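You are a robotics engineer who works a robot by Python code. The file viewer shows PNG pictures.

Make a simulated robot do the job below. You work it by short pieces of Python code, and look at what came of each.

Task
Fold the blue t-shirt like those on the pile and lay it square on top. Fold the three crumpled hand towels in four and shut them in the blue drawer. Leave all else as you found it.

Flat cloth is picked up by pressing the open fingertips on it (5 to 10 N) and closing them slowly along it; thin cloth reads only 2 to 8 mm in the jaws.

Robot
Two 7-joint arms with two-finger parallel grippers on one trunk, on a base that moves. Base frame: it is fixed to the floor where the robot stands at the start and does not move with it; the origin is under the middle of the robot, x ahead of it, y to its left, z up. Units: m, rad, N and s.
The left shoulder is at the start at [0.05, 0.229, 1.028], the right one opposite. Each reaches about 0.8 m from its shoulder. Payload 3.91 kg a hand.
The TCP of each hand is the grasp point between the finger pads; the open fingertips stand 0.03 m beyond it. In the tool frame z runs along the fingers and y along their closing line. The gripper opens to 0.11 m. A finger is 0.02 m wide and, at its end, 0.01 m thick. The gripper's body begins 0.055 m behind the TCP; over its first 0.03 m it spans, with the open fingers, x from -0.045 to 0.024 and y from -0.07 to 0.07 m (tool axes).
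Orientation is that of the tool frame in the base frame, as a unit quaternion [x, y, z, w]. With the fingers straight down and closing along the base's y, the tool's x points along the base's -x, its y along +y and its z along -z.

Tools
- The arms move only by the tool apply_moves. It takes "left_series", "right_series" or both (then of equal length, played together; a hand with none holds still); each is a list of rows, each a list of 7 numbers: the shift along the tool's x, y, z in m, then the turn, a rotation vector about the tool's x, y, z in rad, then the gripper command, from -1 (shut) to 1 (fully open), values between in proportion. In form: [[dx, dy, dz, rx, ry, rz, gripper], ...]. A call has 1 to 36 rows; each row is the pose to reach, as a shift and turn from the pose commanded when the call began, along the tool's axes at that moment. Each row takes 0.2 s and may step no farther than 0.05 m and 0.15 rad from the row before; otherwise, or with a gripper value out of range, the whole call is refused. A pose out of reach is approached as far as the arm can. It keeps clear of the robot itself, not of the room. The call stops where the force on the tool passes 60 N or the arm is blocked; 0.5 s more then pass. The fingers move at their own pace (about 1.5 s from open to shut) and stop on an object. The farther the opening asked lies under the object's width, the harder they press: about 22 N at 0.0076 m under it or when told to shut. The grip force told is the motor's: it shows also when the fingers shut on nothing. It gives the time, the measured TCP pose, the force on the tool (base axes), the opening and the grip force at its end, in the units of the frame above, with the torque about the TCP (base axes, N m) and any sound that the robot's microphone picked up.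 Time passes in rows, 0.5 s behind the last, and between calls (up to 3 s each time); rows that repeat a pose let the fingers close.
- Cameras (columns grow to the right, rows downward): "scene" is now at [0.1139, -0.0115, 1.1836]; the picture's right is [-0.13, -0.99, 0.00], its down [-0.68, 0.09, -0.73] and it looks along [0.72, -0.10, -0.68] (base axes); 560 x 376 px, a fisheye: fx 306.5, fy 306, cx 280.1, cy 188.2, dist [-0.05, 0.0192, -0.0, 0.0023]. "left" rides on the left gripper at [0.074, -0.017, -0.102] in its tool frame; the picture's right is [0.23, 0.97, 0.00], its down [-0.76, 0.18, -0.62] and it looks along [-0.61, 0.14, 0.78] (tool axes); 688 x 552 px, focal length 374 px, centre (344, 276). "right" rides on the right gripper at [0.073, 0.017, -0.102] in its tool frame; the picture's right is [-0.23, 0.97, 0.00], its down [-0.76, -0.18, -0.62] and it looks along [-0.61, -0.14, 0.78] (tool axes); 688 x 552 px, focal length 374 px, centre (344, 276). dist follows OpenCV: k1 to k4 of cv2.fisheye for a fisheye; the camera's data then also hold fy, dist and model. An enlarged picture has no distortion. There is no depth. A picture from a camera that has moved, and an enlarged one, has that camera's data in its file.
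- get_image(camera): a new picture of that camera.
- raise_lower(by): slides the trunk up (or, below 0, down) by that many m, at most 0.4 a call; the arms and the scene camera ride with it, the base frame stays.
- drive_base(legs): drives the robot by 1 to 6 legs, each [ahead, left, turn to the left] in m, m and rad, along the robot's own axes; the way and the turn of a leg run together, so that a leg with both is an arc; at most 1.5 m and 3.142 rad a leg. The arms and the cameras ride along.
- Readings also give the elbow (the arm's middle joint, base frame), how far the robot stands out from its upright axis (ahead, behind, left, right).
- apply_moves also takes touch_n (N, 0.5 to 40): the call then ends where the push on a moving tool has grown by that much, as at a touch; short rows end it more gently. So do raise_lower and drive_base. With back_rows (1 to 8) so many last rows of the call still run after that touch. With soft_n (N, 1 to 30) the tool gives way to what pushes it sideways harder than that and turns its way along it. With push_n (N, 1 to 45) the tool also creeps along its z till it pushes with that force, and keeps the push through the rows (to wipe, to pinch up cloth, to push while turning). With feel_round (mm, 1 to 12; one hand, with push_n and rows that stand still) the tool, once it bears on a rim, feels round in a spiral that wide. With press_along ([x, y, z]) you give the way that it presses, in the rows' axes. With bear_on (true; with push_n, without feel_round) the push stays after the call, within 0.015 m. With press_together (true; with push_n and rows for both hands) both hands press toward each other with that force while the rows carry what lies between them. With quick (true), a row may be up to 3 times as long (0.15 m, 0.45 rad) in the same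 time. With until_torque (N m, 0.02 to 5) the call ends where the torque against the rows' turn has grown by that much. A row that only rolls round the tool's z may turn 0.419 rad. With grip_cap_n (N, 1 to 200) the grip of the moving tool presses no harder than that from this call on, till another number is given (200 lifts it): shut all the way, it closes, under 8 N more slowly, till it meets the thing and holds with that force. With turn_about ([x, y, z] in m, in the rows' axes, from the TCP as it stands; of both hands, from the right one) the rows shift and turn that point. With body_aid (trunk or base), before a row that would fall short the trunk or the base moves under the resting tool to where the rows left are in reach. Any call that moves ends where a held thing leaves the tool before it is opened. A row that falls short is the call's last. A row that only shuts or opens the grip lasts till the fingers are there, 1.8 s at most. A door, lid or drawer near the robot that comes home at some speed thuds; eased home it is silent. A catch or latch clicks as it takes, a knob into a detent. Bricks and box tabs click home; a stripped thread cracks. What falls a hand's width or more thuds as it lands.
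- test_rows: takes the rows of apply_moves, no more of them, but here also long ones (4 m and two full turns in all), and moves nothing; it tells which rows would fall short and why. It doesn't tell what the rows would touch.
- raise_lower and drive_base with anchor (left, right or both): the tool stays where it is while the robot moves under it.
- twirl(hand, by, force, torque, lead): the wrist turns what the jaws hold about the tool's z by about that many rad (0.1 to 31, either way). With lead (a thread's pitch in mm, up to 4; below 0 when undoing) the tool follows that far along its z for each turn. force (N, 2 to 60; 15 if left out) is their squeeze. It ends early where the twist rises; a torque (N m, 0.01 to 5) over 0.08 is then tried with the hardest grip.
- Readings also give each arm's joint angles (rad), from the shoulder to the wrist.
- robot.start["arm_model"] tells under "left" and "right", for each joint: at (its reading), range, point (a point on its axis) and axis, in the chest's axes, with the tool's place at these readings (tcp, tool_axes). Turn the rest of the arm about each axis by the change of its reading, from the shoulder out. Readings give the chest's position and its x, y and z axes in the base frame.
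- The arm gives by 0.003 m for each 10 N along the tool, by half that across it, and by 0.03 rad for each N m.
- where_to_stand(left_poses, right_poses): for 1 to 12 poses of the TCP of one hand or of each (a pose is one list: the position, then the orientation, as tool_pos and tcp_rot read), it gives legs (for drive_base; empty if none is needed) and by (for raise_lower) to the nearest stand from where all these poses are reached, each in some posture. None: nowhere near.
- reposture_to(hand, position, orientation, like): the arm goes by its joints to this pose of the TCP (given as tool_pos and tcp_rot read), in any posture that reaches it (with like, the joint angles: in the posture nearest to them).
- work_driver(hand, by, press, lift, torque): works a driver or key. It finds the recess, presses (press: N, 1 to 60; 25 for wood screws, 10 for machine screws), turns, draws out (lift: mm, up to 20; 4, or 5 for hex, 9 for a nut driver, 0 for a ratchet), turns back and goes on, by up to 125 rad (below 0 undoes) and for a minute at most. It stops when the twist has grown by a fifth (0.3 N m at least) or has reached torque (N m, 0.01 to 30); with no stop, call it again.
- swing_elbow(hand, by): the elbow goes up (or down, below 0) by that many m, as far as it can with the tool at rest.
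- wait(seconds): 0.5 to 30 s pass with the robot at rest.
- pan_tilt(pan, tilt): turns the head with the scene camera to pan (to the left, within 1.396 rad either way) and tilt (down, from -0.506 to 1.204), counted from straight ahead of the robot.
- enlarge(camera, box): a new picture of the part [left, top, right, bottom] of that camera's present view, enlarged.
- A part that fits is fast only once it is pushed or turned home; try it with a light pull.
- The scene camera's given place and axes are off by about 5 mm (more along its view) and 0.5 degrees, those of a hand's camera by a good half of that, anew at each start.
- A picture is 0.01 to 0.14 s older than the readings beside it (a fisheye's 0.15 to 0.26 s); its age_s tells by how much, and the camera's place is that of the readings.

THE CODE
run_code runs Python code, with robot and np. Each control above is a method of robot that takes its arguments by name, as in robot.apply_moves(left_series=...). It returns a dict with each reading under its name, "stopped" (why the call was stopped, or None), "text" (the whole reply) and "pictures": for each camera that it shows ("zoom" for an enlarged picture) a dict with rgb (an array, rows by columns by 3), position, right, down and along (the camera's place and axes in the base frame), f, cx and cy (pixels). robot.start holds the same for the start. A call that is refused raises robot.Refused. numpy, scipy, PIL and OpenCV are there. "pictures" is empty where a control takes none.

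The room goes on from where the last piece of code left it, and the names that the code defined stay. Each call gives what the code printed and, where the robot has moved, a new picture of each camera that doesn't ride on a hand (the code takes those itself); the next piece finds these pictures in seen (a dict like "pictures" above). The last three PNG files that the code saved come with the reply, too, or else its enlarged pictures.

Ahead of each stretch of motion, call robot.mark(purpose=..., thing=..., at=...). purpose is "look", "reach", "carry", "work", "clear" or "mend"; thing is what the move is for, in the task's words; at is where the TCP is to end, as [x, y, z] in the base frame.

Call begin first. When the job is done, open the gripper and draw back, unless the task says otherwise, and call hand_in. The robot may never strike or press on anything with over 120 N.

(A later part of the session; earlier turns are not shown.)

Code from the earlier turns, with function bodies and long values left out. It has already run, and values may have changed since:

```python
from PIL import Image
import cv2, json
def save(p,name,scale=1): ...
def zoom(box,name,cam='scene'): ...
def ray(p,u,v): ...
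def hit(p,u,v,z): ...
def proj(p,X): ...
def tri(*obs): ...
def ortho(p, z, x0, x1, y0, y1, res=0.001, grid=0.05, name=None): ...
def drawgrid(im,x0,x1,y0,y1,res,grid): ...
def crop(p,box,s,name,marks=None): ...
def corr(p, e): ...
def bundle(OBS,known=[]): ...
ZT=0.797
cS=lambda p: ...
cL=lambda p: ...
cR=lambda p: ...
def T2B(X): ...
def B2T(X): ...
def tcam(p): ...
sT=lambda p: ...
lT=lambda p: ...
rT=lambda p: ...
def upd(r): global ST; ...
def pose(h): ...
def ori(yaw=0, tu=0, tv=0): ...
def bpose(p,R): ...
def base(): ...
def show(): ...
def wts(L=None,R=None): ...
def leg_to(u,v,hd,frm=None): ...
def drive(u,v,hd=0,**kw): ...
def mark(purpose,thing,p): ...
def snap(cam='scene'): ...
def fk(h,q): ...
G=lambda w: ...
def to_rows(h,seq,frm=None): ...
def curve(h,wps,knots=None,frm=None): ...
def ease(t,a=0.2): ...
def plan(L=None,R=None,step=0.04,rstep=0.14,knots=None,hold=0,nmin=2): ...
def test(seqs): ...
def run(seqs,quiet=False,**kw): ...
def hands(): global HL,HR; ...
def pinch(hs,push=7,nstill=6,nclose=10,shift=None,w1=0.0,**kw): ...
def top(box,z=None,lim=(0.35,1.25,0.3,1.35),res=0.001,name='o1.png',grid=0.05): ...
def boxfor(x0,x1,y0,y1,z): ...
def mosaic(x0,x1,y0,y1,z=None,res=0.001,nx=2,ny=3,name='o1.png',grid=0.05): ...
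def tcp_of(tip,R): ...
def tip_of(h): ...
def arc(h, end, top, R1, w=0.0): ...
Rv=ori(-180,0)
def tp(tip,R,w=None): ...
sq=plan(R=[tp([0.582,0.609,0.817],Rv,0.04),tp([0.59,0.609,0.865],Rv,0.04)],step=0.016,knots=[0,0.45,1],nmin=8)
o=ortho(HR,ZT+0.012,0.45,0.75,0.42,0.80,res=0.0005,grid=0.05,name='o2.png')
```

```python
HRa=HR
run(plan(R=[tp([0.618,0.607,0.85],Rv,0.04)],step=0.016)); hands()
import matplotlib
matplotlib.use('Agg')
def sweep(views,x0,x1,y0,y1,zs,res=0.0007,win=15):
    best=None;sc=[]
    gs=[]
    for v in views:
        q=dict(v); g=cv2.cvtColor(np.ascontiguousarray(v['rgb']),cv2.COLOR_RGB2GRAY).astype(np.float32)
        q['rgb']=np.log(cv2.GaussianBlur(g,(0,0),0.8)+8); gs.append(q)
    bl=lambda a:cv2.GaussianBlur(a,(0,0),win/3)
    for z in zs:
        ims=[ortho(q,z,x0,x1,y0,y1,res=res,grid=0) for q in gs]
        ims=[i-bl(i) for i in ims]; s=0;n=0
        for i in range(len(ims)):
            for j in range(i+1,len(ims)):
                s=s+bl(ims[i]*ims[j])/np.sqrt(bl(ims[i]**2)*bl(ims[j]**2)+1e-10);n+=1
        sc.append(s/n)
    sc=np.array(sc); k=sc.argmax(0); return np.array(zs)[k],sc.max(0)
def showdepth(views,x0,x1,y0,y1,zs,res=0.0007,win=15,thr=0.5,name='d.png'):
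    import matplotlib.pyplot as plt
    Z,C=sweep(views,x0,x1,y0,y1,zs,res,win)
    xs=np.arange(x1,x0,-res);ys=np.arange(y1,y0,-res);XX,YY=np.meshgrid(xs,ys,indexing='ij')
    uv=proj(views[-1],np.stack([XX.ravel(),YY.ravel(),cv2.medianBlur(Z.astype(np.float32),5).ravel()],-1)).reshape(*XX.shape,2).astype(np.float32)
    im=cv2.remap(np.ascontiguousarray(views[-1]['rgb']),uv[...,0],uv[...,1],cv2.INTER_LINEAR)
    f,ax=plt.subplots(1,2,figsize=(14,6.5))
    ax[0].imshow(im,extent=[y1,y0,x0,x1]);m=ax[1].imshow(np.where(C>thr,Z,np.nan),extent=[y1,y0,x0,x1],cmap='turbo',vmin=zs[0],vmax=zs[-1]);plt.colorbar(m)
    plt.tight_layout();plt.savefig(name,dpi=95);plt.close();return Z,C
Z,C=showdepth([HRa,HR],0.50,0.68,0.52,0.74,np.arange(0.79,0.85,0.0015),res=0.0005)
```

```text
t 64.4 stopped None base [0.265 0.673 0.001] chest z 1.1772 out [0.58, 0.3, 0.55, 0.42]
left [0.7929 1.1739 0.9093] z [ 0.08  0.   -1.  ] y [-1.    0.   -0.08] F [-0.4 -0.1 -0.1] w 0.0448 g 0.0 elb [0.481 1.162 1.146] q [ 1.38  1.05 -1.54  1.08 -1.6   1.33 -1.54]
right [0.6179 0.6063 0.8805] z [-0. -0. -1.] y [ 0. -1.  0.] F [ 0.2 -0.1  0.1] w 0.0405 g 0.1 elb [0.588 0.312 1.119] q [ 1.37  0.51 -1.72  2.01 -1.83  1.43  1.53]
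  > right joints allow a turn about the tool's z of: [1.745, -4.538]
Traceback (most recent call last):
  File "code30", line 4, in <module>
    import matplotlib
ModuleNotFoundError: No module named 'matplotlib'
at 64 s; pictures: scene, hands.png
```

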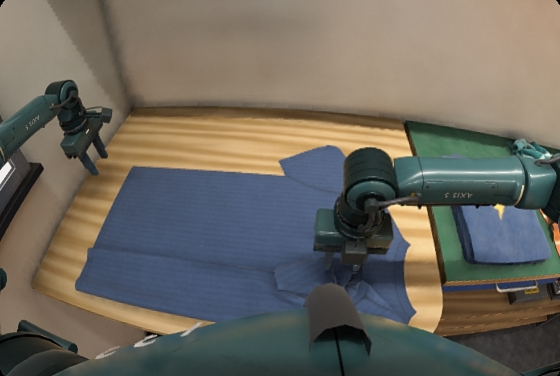

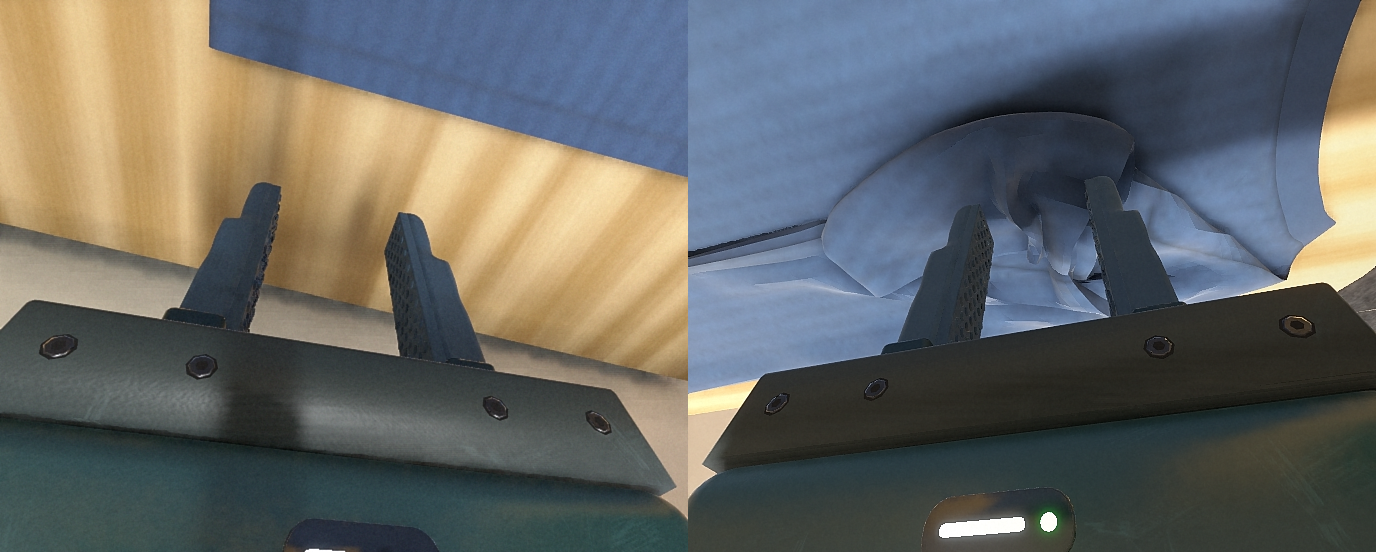

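```python
def sweep(views,x0,x1,y0,y1,zs,res=0.0007,win=15):
    sc=[];gs=[]
    for v in views:
        q=dict(v); g=cv2.cvtColor(np.ascontiguousarray(v['rgb']),cv2.COLOR_RGB2GRAY).astype(np.float32)
        q['rgb']=np.log(cv2.GaussianBlur(g,(0,0),0.8)+8); gs.append(q)
    bl=lambda a:cv2.GaussianBlur(a,(0,0),win/3)
    for z in zs:
        ims=[ortho(q,z,x0,x1,y0,y1,res=res,grid=0) for q in gs]
        ims=[i-bl(i) for i in ims]; s=0;n=0
        for i in range(len(ims)):
            for j in range(i+1,len(ims)):
                s=s+bl(ims[i]*ims[j])/np.sqrt(np.abs(bl(ims[i]**2)*bl(ims[j]**2))+1e-10);n+=1
        sc.append(s/n)
    sc=np.array(sc); k=sc.argmax(0); return np.array(zs)[k],sc.max(0)
def showdepth(views,x0,x1,y0,y1,zs,res=0.0007,win=15,thr=0.5,name='d.png',grid=0.02,zref=None):
    Z,C=sweep(views,x0,x1,y0,y1,zs,res,win)
    im=ortho(views[0],np.mean(zs) if zref is None else zref,x0,x1,y0,y1,res=res,grid=grid)
    col=cv2.applyColorMap((255*(Z-zs[0])/(zs[-1]-zs[0])).astype(np.uint8),cv2.COLORMAP_TURBO)[...,::-1].copy(); col[C<thr]=0
    col=drawgrid(col,x0,x1,y0,y1,res,grid)
    bar=cv2.applyColorMap(np.repeat(np.linspace(255,0,col.shape[0]).astype(np.uint8)[:,None],50,1),cv2.COLORMAP_TURBO)[...,::-1].copy()
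    for z in np.arange(np.ceil(zs[0]*100)/100,zs[-1],0.01):
        cv2.putText(bar,'%.2f'%z,(2,int((zs[-1]-z)/(zs[-1]-zs[0])*col.shape[0])+4),cv2.FONT_HERSHEY_SIMPLEX,0.45,(255,255,255),1,cv2.LINE_AA)
    Image.fromarray(np.hstack([im,col,bar])).save(name);return Z,C
Z,C=showdepth([HRa,HR],0.50,0.68,0.52,0.76,np.arange(0.79,0.85,0.0015),res=0.0004,win=20)
for n,a,b in [('tip',(375,228),(385,275)),('pleat',(339,203),(346,262)),('corner',(177,246),(189,297)),('loopR',(440,65),(447,140)),('shoulder',(597,226),(600,278)),('collar',(646,166),(648,222))]:
    print(n,tri((HRa,*a),(HR,*b)))
```

```text
tip (array([0.5361, 0.602 , 0.794 ]), [0.0014, 0.0014])
pleat (array([0.5734, 0.6179, 0.8234]), [0.0002, 0.0002])
corner (array([0.5663, 0.715 , 0.8183]), [0.0002, 0.0002])
loopR (array([0.6231, 0.5604, 0.8155]), [0.0002, 0.0002])
shoulder (array([0.5142, 0.4738, 0.8075]), [0.0004, 0.0004])
collar (array([0.5407, 0.4463, 0.7957]), [0.0002, 0.0002])
at 64 s; pictures: d.png
```

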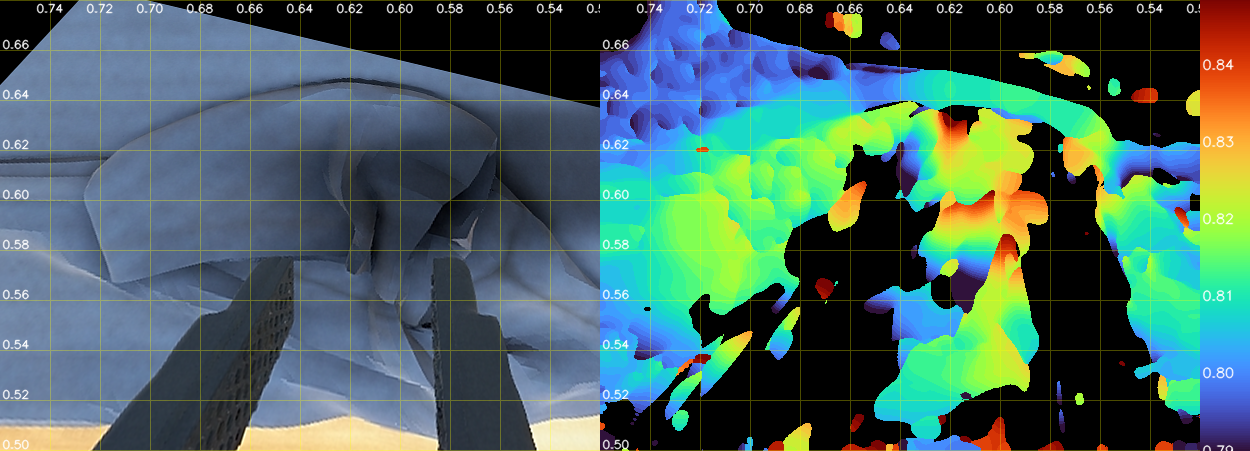

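```python
Rm=ori(-180,18)
pg=tcp_of([0.596,0.608,0.8195],Rm)
s1=plan(R=[tp([0.594,0.608,0.84],ori(-180,14),0.04),(pg,Rm,0.04)],step=0.016)['right']
s1+= [(pg,Rm,w) for w in np.linspace(0.04,0,6)[1:]]+[(pg,Rm,0)]
run({'right':s1},quiet=True)
R1=ori(-180,8)
run(plan(R=[tp([0.606,0.608,0.842],R1,0)],step=0.014)); hands()
```

```text
t 73.5 stopped None base [0.265 0.673 0.001] chest z 1.1782 out [0.58, 0.3, 0.55, 0.42]
left [0.7929 1.1739 0.9093] z [ 0.08  0.   -1.  ] y [-1.    0.   -0.08] F [-0.3 -0.1 -0.1] w 0.0448 g 0.0 elb [0.482 1.163 1.147] q [ 1.38  1.05 -1.54  1.08 -1.6   1.33 -1.54]
right [0.6015 0.6075 0.8712] z [ 0.14  0.   -0.99] y [ 0. -1. -0.] F [-0.1  0.2 -0.1] w 0.0043 g 19.7 elb [0.587 0.312 1.116] q [ 1.36  0.51 -1.79  2.13 -2.04  1.42  1.7 ]
  > right joints allow a turn about the tool's z of: [1.745, -5.061]
at 74 s; pictures: scene, hands.png
```

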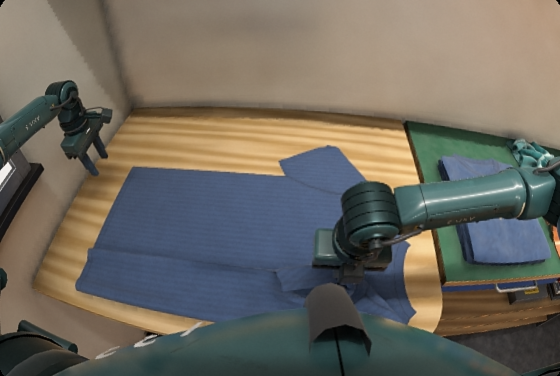

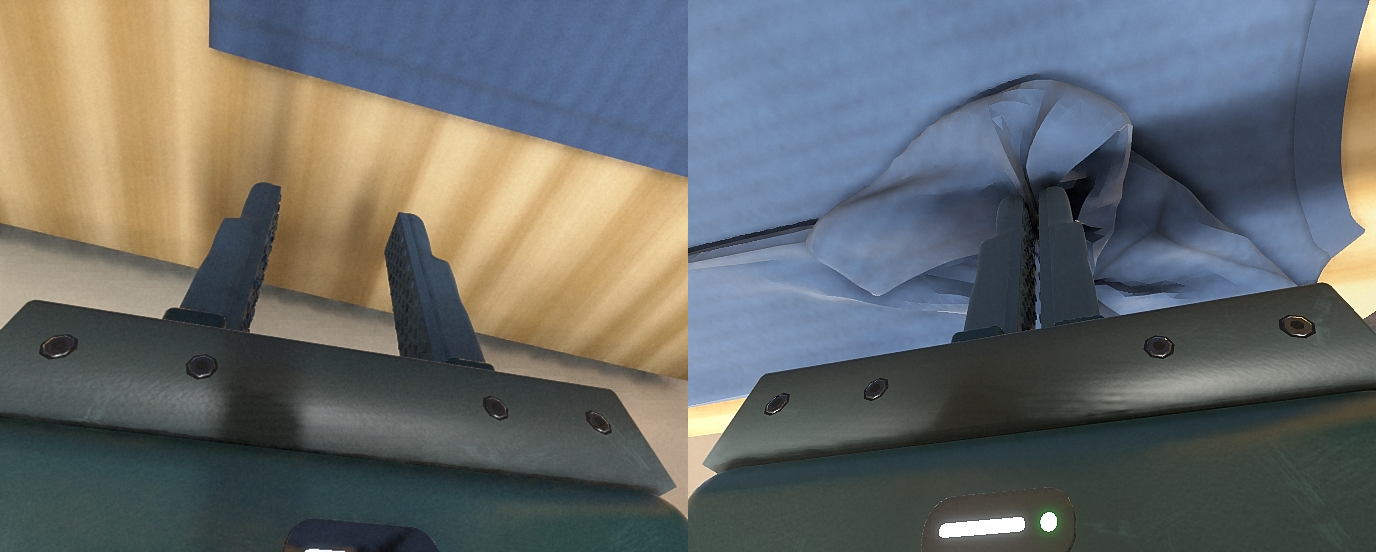

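```python
mark('mend','blue t-shirt sleeve',[0.71,0.608,0.86])
sq=plan(R=[tp([0.64,0.608,0.858],ori(-180,-15),0),tp([0.685,0.608,0.84],ori(-180,-38),0)],step=0.02)
o=test(sq)
if 'every row is in reach' in o['text']:
    run(sq); hands(); _=mosaic(0.48,0.9,0.38,0.9,res=0.0006,nx=2,ny=2)
```

```text
test: 8 rows; every row is in reach
t 75.9 stopped None base [0.265 0.673 0.001] chest z 1.1774 out [0.62, 0.3, 0.55, 0.33]
left [0.7928 1.1738 0.9094] z [ 0.08  0.   -1.  ] y [-1.    0.   -0.08] F [-0.3 -0.1  0. ] w 0.0448 g 0.0 elb [0.48  1.163 1.146] q [ 1.38  1.05 -1.54  1.08 -1.6   1.33 -1.54]
right [0.7042 0.6091 0.8638] z [-0.61 -0.01 -0.79] y [ 0.01 -1.    0.  ] F [ 0.1  0.1 -0.1] w 0.0043 g 20.5 elb [0.61  0.41  1.093] q [ 1.3   0.18 -1.65  0.97 -1.25  1.78  0.81]
  > right joints allow a turn about the tool's z of: [2.269, -3.84]
at 76 s; pictures: scene, hands.png, o1.png
```

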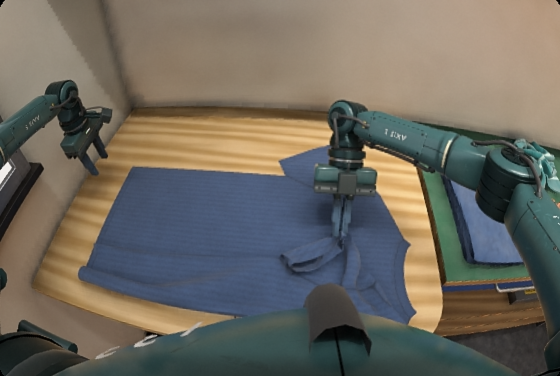

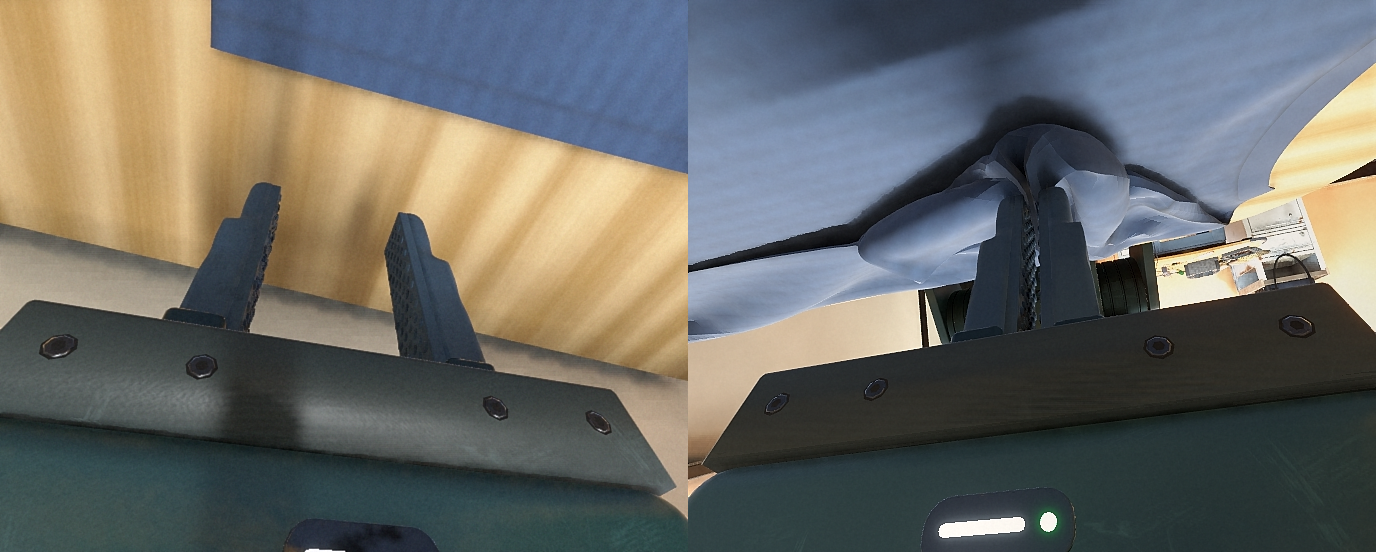

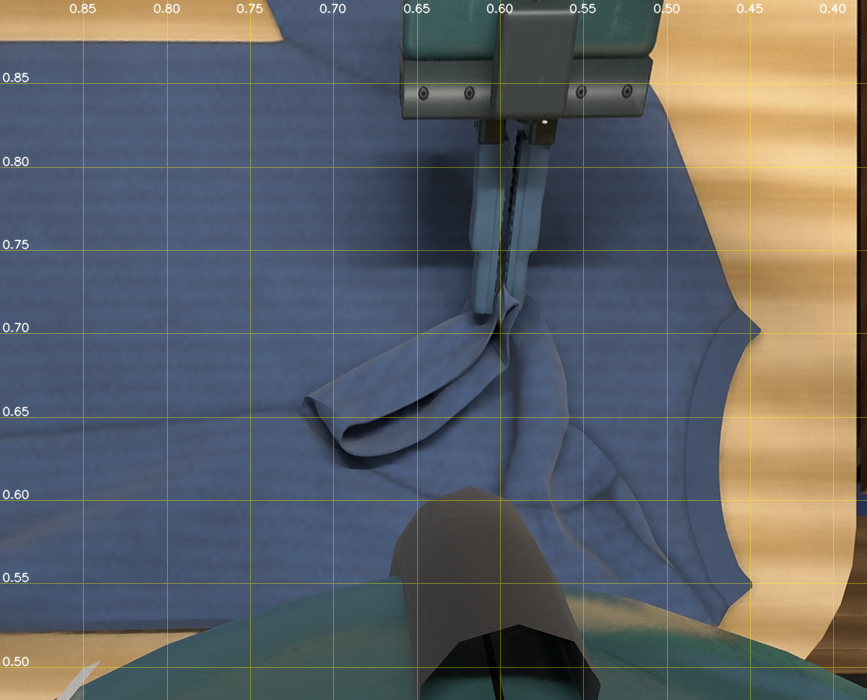

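```python
_=mosaic(0.42,1.08,0.35,1.3)
z1=zoom([270,215,390,310],'z1.png')
z2=zoom([60,225,220,335],'z2.png')
```

```text
z1.png (560, 560, 3) {'position': array([0.5327, 0.5663, 1.325 ]), 'right': array([-0.1531, -0.9882,  0.    ]), 'down': array([-0.7418,  0.115 , -0.6607]), 'along': array([ 0.6529, -0.1011, -0.7507]), 'f': 1275.1, 'cx': 44.8, 'cy': -62.0, 'age_s': 0.213}
z2.png (560, 560, 3) {'position': array([0.5327, 0.5663, 1.325 ]), 'right': array([-0.1531, -0.9882,  0.    ]), 'down': array([-0.7418,  0.115 , -0.6607]), 'along': array([ 0.6529, -0.1011, -0.7507]), 'f': 682.7, 'cx': 696.4, 'cy': 5.2, 'age_s': 0.213}
at 76 s; pictures: o1.png, z1.png, z2.png
```

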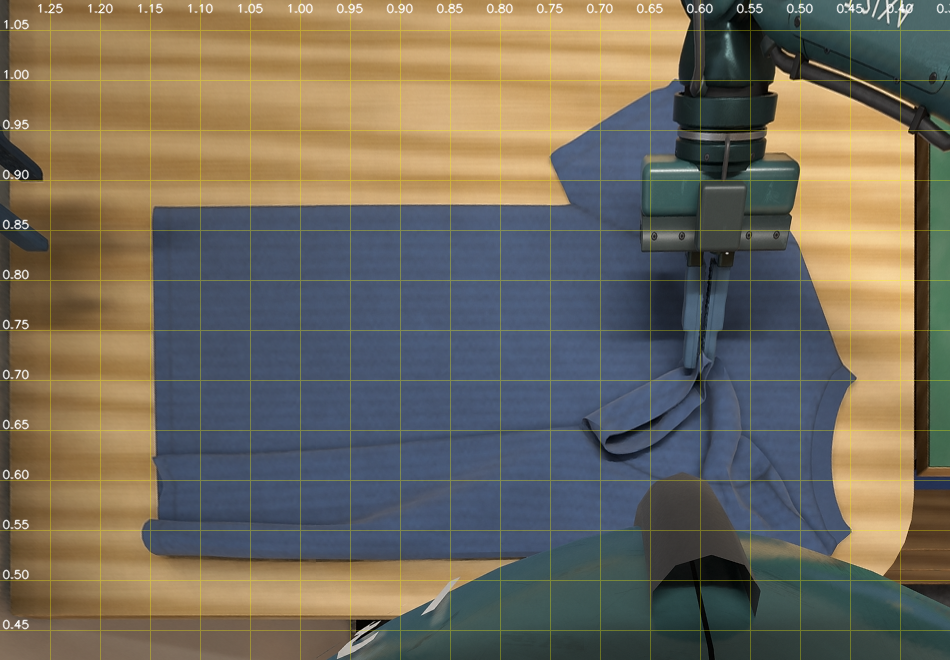

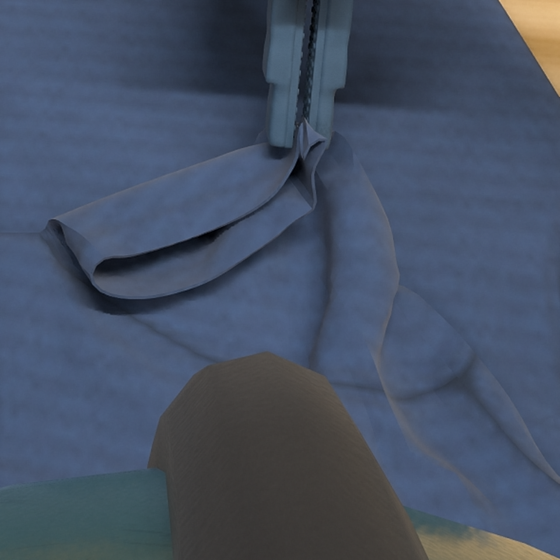

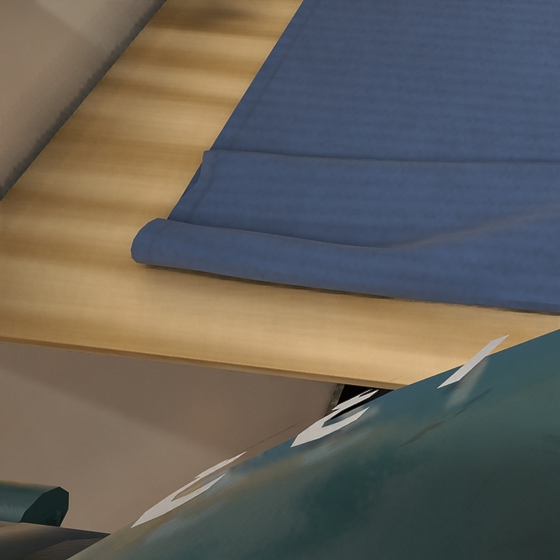

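```python
import time
mark('mend','blue t-shirt',[0.49,0.608,1.0])
sq=plan(R=[tp([0.61,0.608,0.925],ori(-180,-30),0),tp([0.53,0.608,0.968],ori(-180,-25),0),tp([0.47,0.608,0.97],ori(-180,-22),0)],
        L=[tp([0.72,1.15,0.88],ori(90),0.05),tp([0.62,1.12,0.875],ori(90),0.05),tp([0.545,1.10,0.865],ori(90),0.05)],step=0.028,knots=[0,1.1,2,2.7])
o=test(sq)
if 'every row is in reach' in o['text']:
    run(sq); hands(); _=mosaic(0.42,1.08,0.35,1.3)
```

```text
test: 15 rows; every row is in reach
t 79.7 stopped None base [0.265 0.673 0.001] chest z 1.1774 out [0.38, 0.3, 0.6, 0.42]
left [0.5451 1.1004 0.8952] z [ 0. -0. -1.] y [-1.  0. -0.] F [-0.4  0.1  0. ] w 0.0508 g 0.0 elb [0.284 1.213 1.185] q [ 1.26  1.73 -1.64  2.18 -1.74  1.24 -1.1 ]
right [0.4809 0.6085 0.9979] z [-0.38  0.   -0.92] y [-0. -1. -0.] F [ 0.1  0.1 -0.4] w 0.0043 g 20.4 elb [0.593 0.31  1.164] q [ 1.52  0.52 -1.54  2.29 -1.22  1.52  1.77]
  > left joints allow a turn about the tool's z of: [1.92, -4.014]
  > right joints allow a turn about the tool's z of: [2.443, -4.887]
at 80 s; pictures: scene, hands.png, o1.png
```

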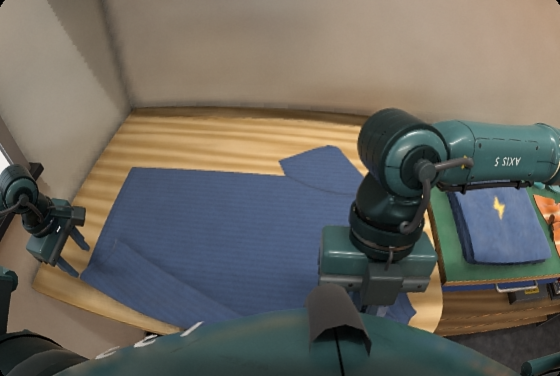

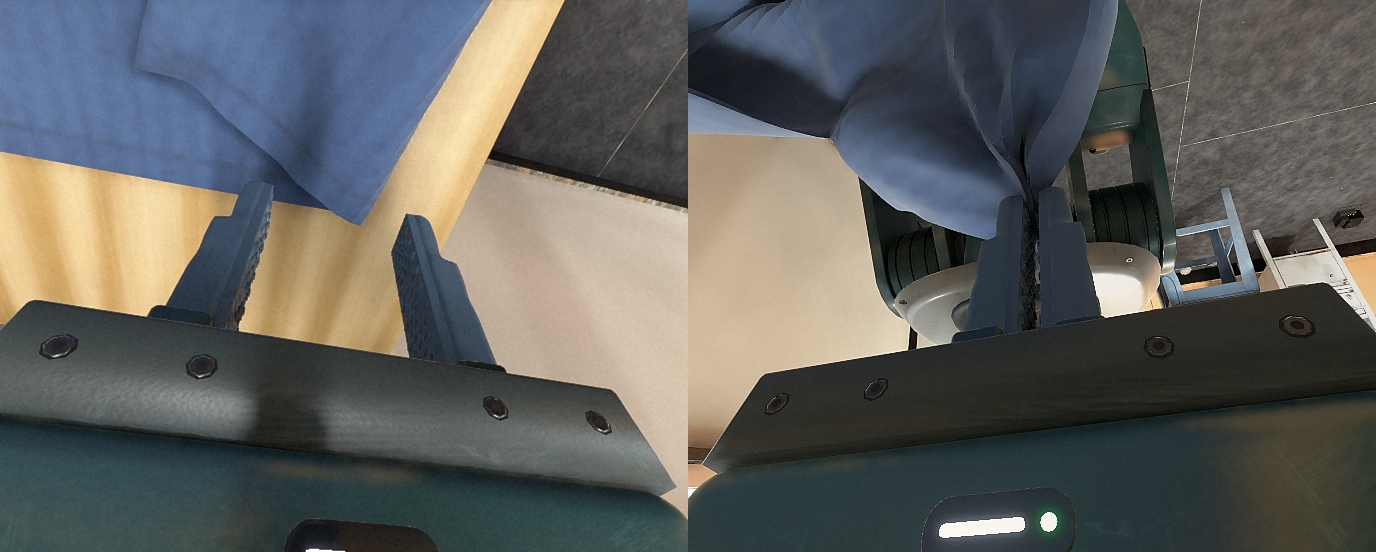

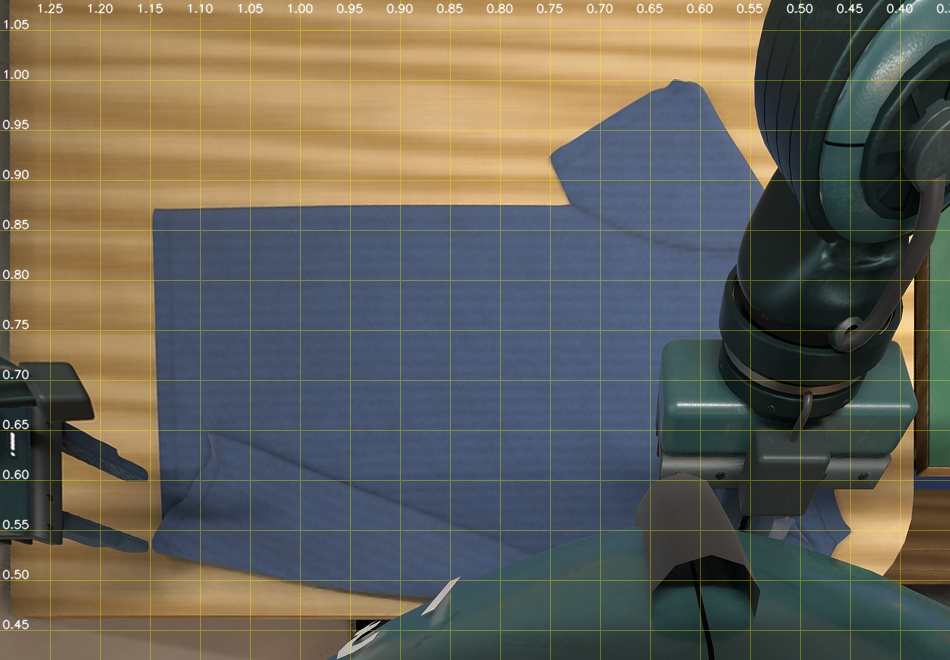

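```python
sq=plan(R=[tp([0.55,0.608,0.94],ori(-180,-26),0),tp([0.615,0.608,0.875],ori(-180,-33),0),tp([0.645,0.608,0.82],ori(-180,-36),0)],step=0.026)
o=test(sq)
if 'every row is in reach' in o['text']:
    run(sq); hands(); _=mosaic(0.42,1.08,0.35,1.3)
    o=ortho(HL,ZT+0.008,0.45,0.70,1.0,1.22,res=0.0005,grid=0.025,name='o2.png')
```

```text
test: 13 rows; every row is in reach
t 82.8 stopped None base [0.265 0.673 0.001] chest z 1.1774 out [0.57, 0.3, 0.6, 0.36]
left [0.5452 1.1004 0.8952] z [ 0. -0. -1.] y [-1.  0. -0.] F [-0.4  0.2 -0.1] w 0.0508 g 0.0 elb [0.284 1.213 1.185] q [ 1.26  1.73 -1.64  2.18 -1.74  1.24 -1.1 ]
right [0.6634 0.6076 0.8454] z [-0.58  0.   -0.81] y [-0. -1.  0.] F [-0.2  0.6  0.1] w 0.0043 g 20.6 elb [0.602 0.376 1.083] q [ 1.26  0.29 -1.67  1.24 -1.28  1.66  0.95]
  > right joints allow a turn about the tool's z of: [2.094, -3.84]
at 83 s; pictures: scene, hands.png, o1.png, o2.png
```

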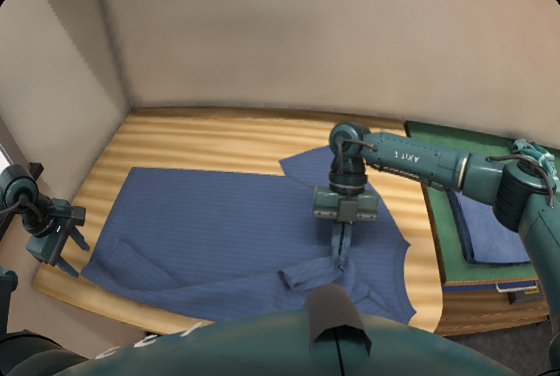

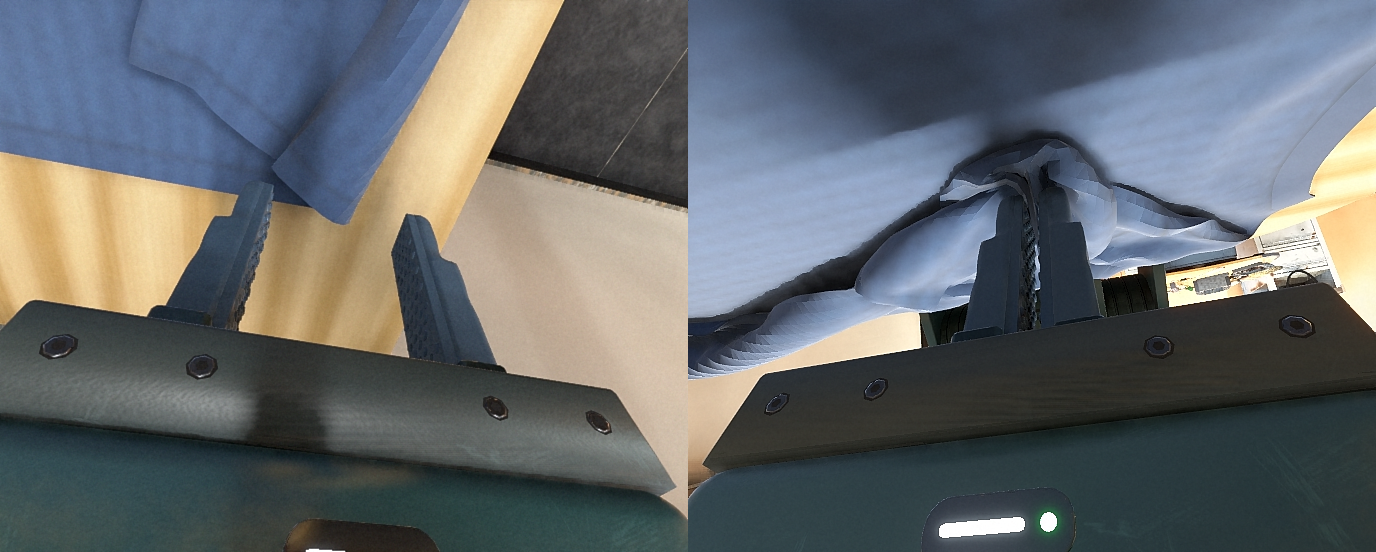

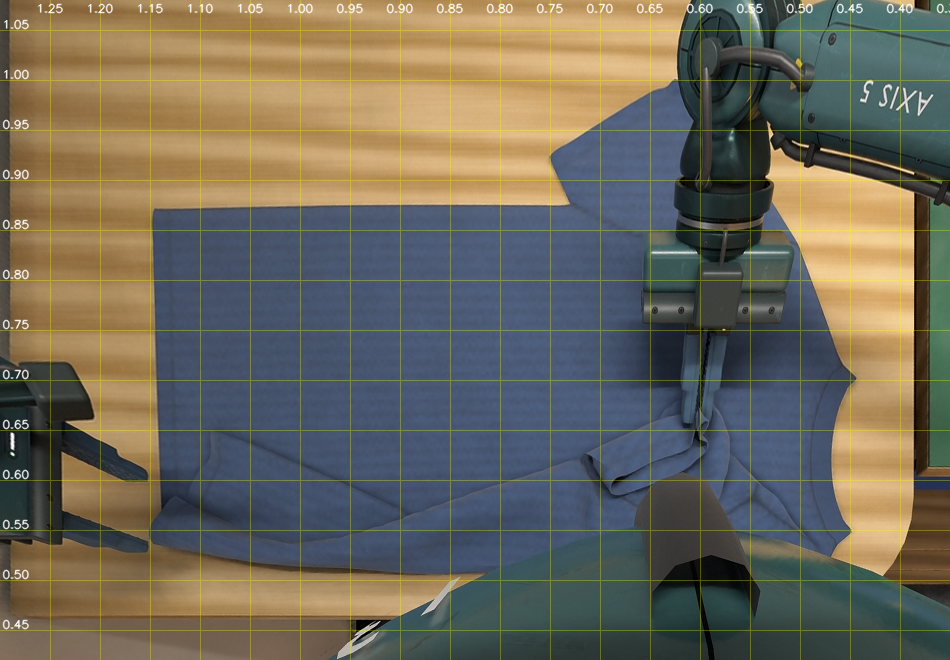

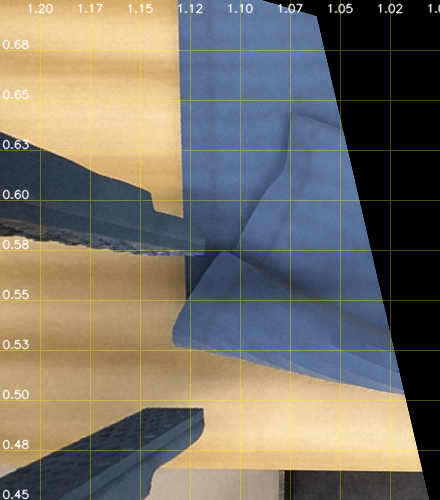

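```python
mark('mend','blue t-shirt',[0.612,1.117,0.833])
pr,Rr=pose('right')
sq=plan(L=[tp([0.605,1.07,0.84],ori(90),0.0),tp([0.622,1.056,0.812],ori(90),0.0)],R=[(pr+[0,0,-0.003],Rr,0),(pr+[0,0,-0.006],Rr,0)],step=0.016,knots=[0,0.65,1])
run(sq,quiet=True)
pr,Rr=pose('right')
dn=[float(x) for x in Rr.T@np.array([0,0,-1.])]
run({'right':[(pr,Rr,0)]*8},push_n=8,press_along=dn,bear_on=True)
hands()
```

```text
t 87.2 stopped None base [0.265 0.673 0.001] chest z 1.1774 out [0.57, 0.3, 0.59, 0.36]
left [0.6212 1.0563 0.8417] z [-0.  0. -1.] y [-1.  0.  0.] F [-0.4  0.1 -0.1] w 0.0 g 17.2 elb [0.387 1.203 1.147] q [ 1.19  1.38 -1.64  1.96 -1.82  1.2  -0.94]
right [0.6637 0.6078 0.8356] z [-0.59  0.   -0.81] y [-0. -1.  0.] F [ 0.1 -0.3  7.4] w 0.0043 g 20.7 elb [0.601 0.38  1.078] q [ 1.24  0.28 -1.67  1.21 -1.29  1.65  0.93]
  > right joints allow a turn about the tool's z of: [2.094, -3.84]
at 87 s; pictures: scene, hands.png
```

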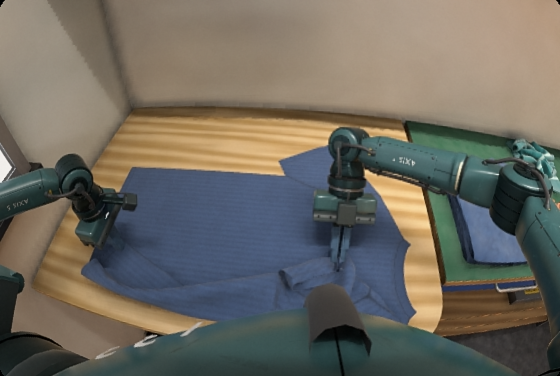

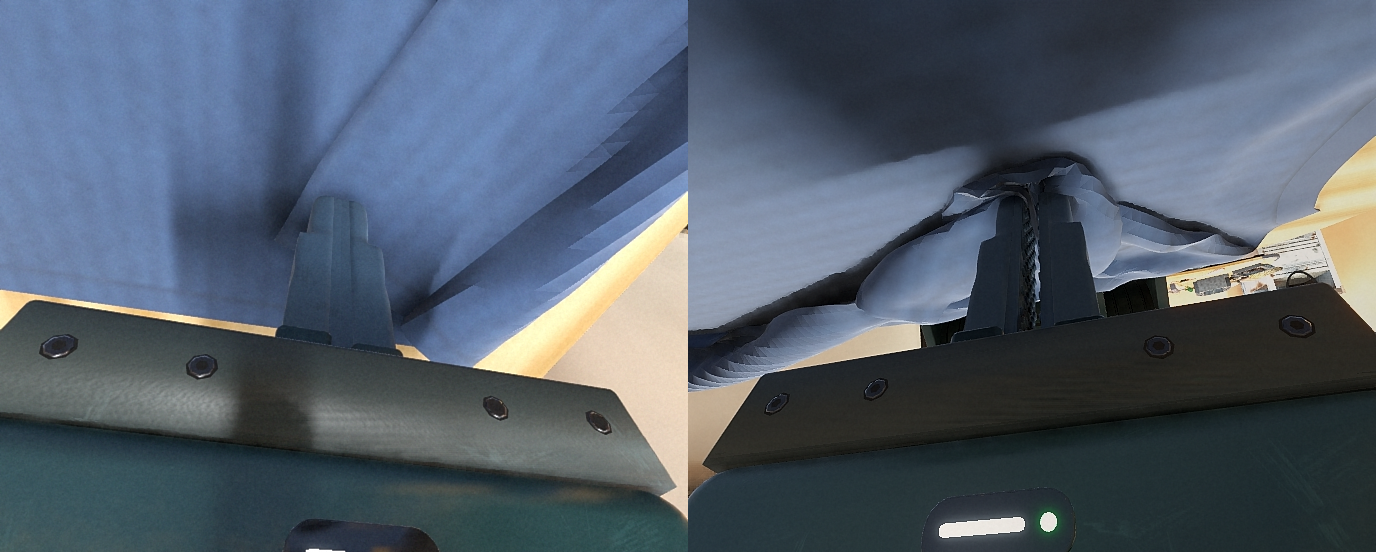

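```python
pl,Rl=pose('left')
s1=[(pl,Rl,0)]*5+[(pl+np.array([-0.010,0.060,0])*ease((i+1)/9),Rl,0) for i in range(9)]
run({'left':s1},push_n=2.0)
hands(); _=mosaic(0.42,1.08,0.35,1.3)
```

```text
t 90.4 stopped None base [0.265 0.673 0.001] chest z 1.1774 out [0.57, 0.3, 0.59, 0.36]
left [0.6115 1.116  0.8327] z [-0.  0. -1.] y [-1.  0.  0.] F [-0.1 -1.1  1.7] w 0.0 g 17.2 elb [0.359 1.209 1.156] q [ 1.15  1.47 -1.64  1.86 -1.76  1.12 -1.14]
right [0.6637 0.6078 0.8356] z [-0.59  0.   -0.81] y [-0. -1. -0.] F [ 0.1 -0.3  7.3] w 0.0043 g 20.6 elb [0.601 0.38  1.078] q [ 1.24  0.28 -1.67  1.21 -1.29  1.65  0.93]
  > left joints allow a turn about the tool's z of: [1.745, -4.014]
at 91 s; pictures: scene, hands.png, o1.png
```

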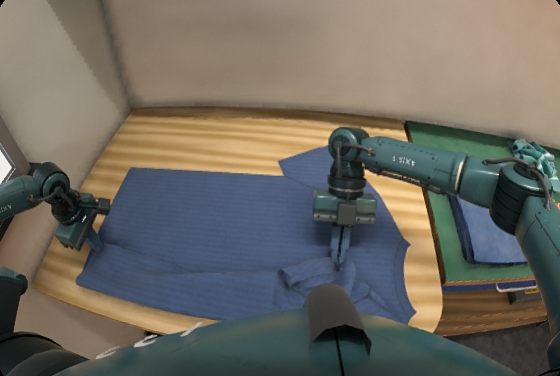

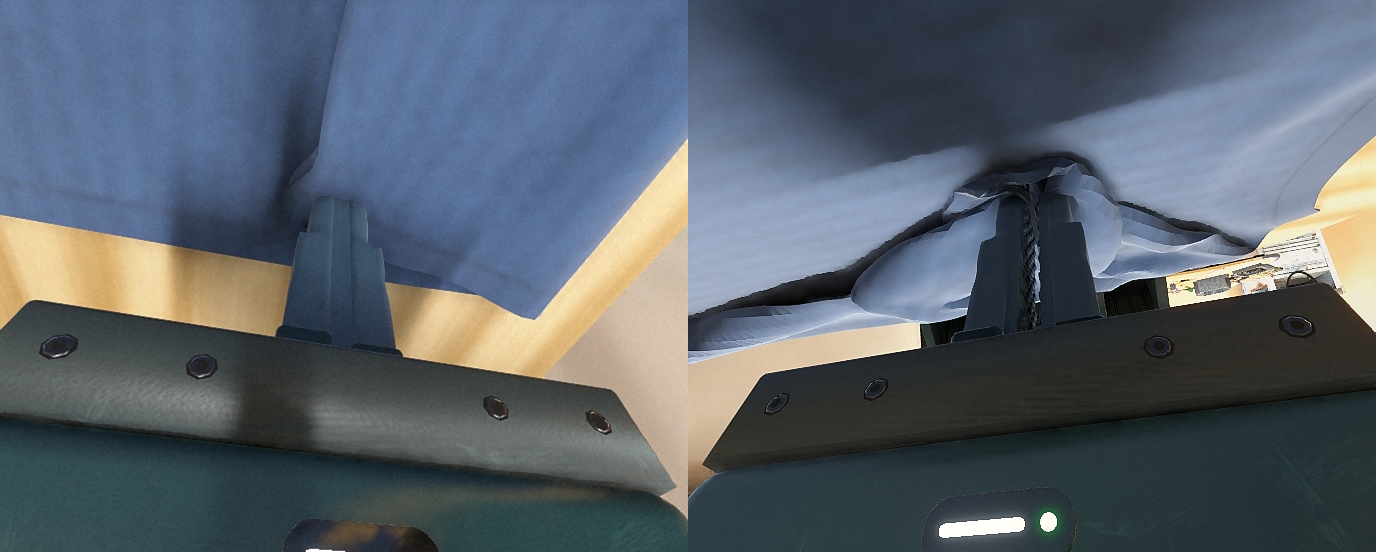

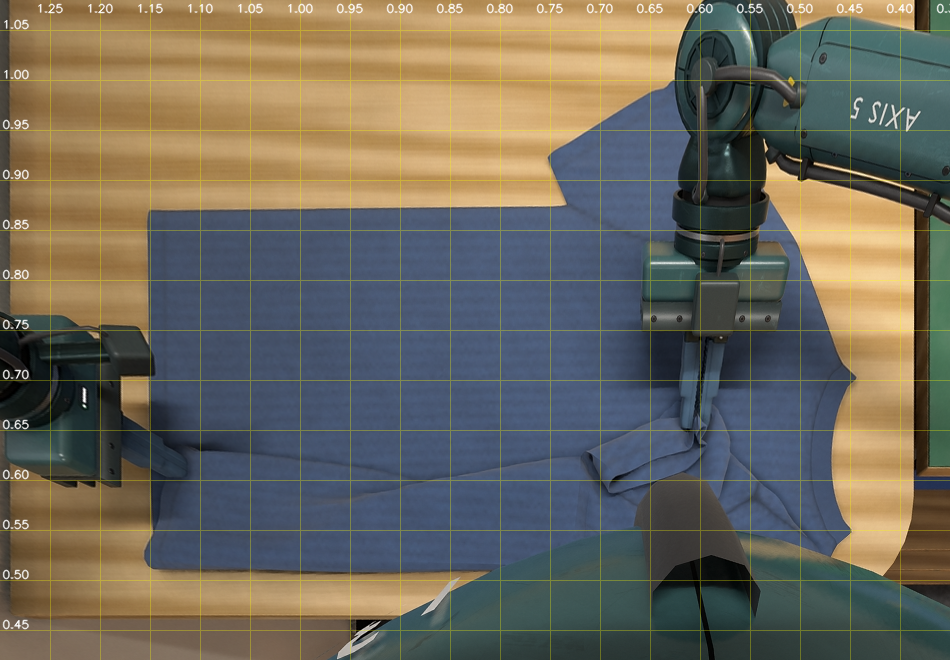

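```python
mark('clear','blue t-shirt',[0.72,0.608,0.92])
pl,Rl=pose('left');pr,Rr=pose('right')
sq=plan(L=[(pl+[0.003,0,0.02],Rl,0.01),tp([0.74,1.11,0.87],ori(90),0.028)],
        R=[(pr+[0.002,0,0.004],Rr,0.03),tp([0.73,0.608,0.895],ori(-150,-15),0.03)],step=0.028,knots=[0,0.4,1],nmin=10)
o=test(sq)
if 'every row is in reach' in o['text']:
    run(sq); hands(); _=mosaic(0.42,1.08,0.35,1.3)
for tu in (0,5,10):
    wts([([0.853,1.12,0.83],ori(90))],[([0.98,0.615,0.83],ori(-90,tu))])
```

```text
test: 14 rows; every row is in reach
t 94.2 stopped None base [0.265 0.673 0.001] chest z 1.1782 out [0.6, 0.3, 0.56, 0.37]
left [0.7403 1.11   0.8995] z [-0.  0. -1.] y [-1. -0.  0.] F [-0.5  0.2 -0.2] w 0.028 g 0.0 elb [0.454 1.178 1.145] q [ 1.34  1.15 -1.53  1.45 -1.65  1.39 -1.26]
right [0.7375 0.6076 0.9209] z [-0.26 -0.   -0.97] y [ 0.48 -0.87 -0.13] F [0.1 0.1 0.1] w 0.03 g 0.1 elb [0.611 0.366 1.137] q [ 1.44  0.32 -1.6   1.32 -1.45  1.61  0.48]
  > left joints allow a turn about the tool's z of: [1.745, -4.189]
  > right joints allow a turn about the tool's z of: [2.443, -3.491]
legs: None
by: None -> stand [0.265 0.673 0.001]
legs: [[0.075, 0.15, 0.0]]
by: -0.1 -> stand [0.34  0.823 0.001]
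legs: [[0.075, 0.15, 0.0]]
by: -0.1 -> stand [0.34  0.823 0.001]
at 94 s; pictures: scene, hands.png, o1.png
```

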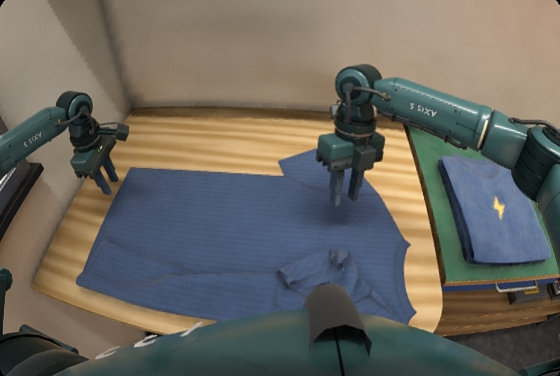

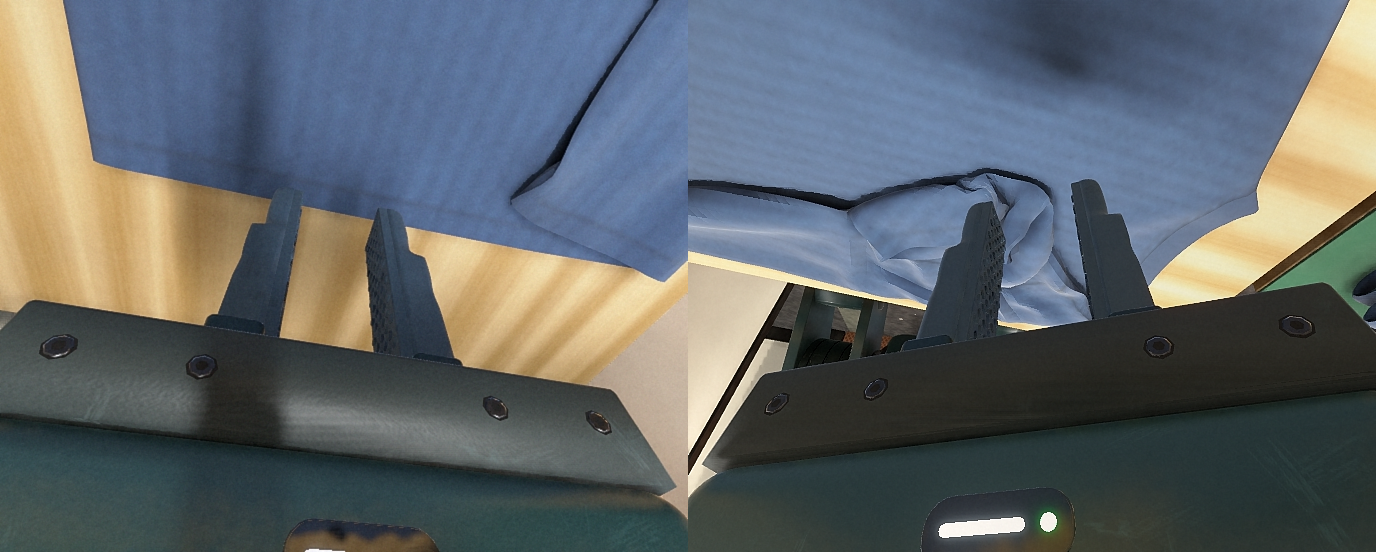

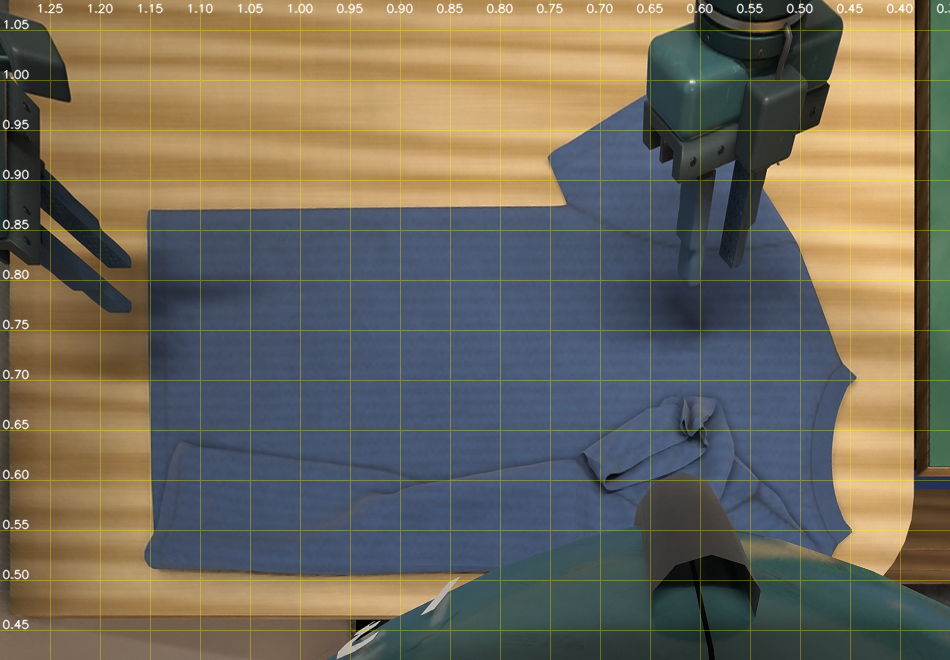

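```python
z1=zoom([272,232,362,298],'z1.png')
crop(HR,(140,140,420,330),4,'r1.png')
Z,C=showdepth([sT(z1),HR],0.55,0.72,0.52,0.76,np.arange(0.795,0.85,0.0015),res=0.0004,win=22,thr=0.4)
```

```text
z1.png (560, 560, 3) {'position': array([0.5327, 0.5663, 1.3255]), 'right': array([-1.531e-01, -9.882e-01, -1.000e-04]), 'down': array([-0.7418,  0.115 , -0.6607]), 'along': array([ 0.6529, -0.1011, -0.7507]), 'f': 1765.4, 'cx': 48.7, 'cy': -191.1, 'age_s': 0.201}
at 94 s; pictures: z1.png, r1.png, d.png
```

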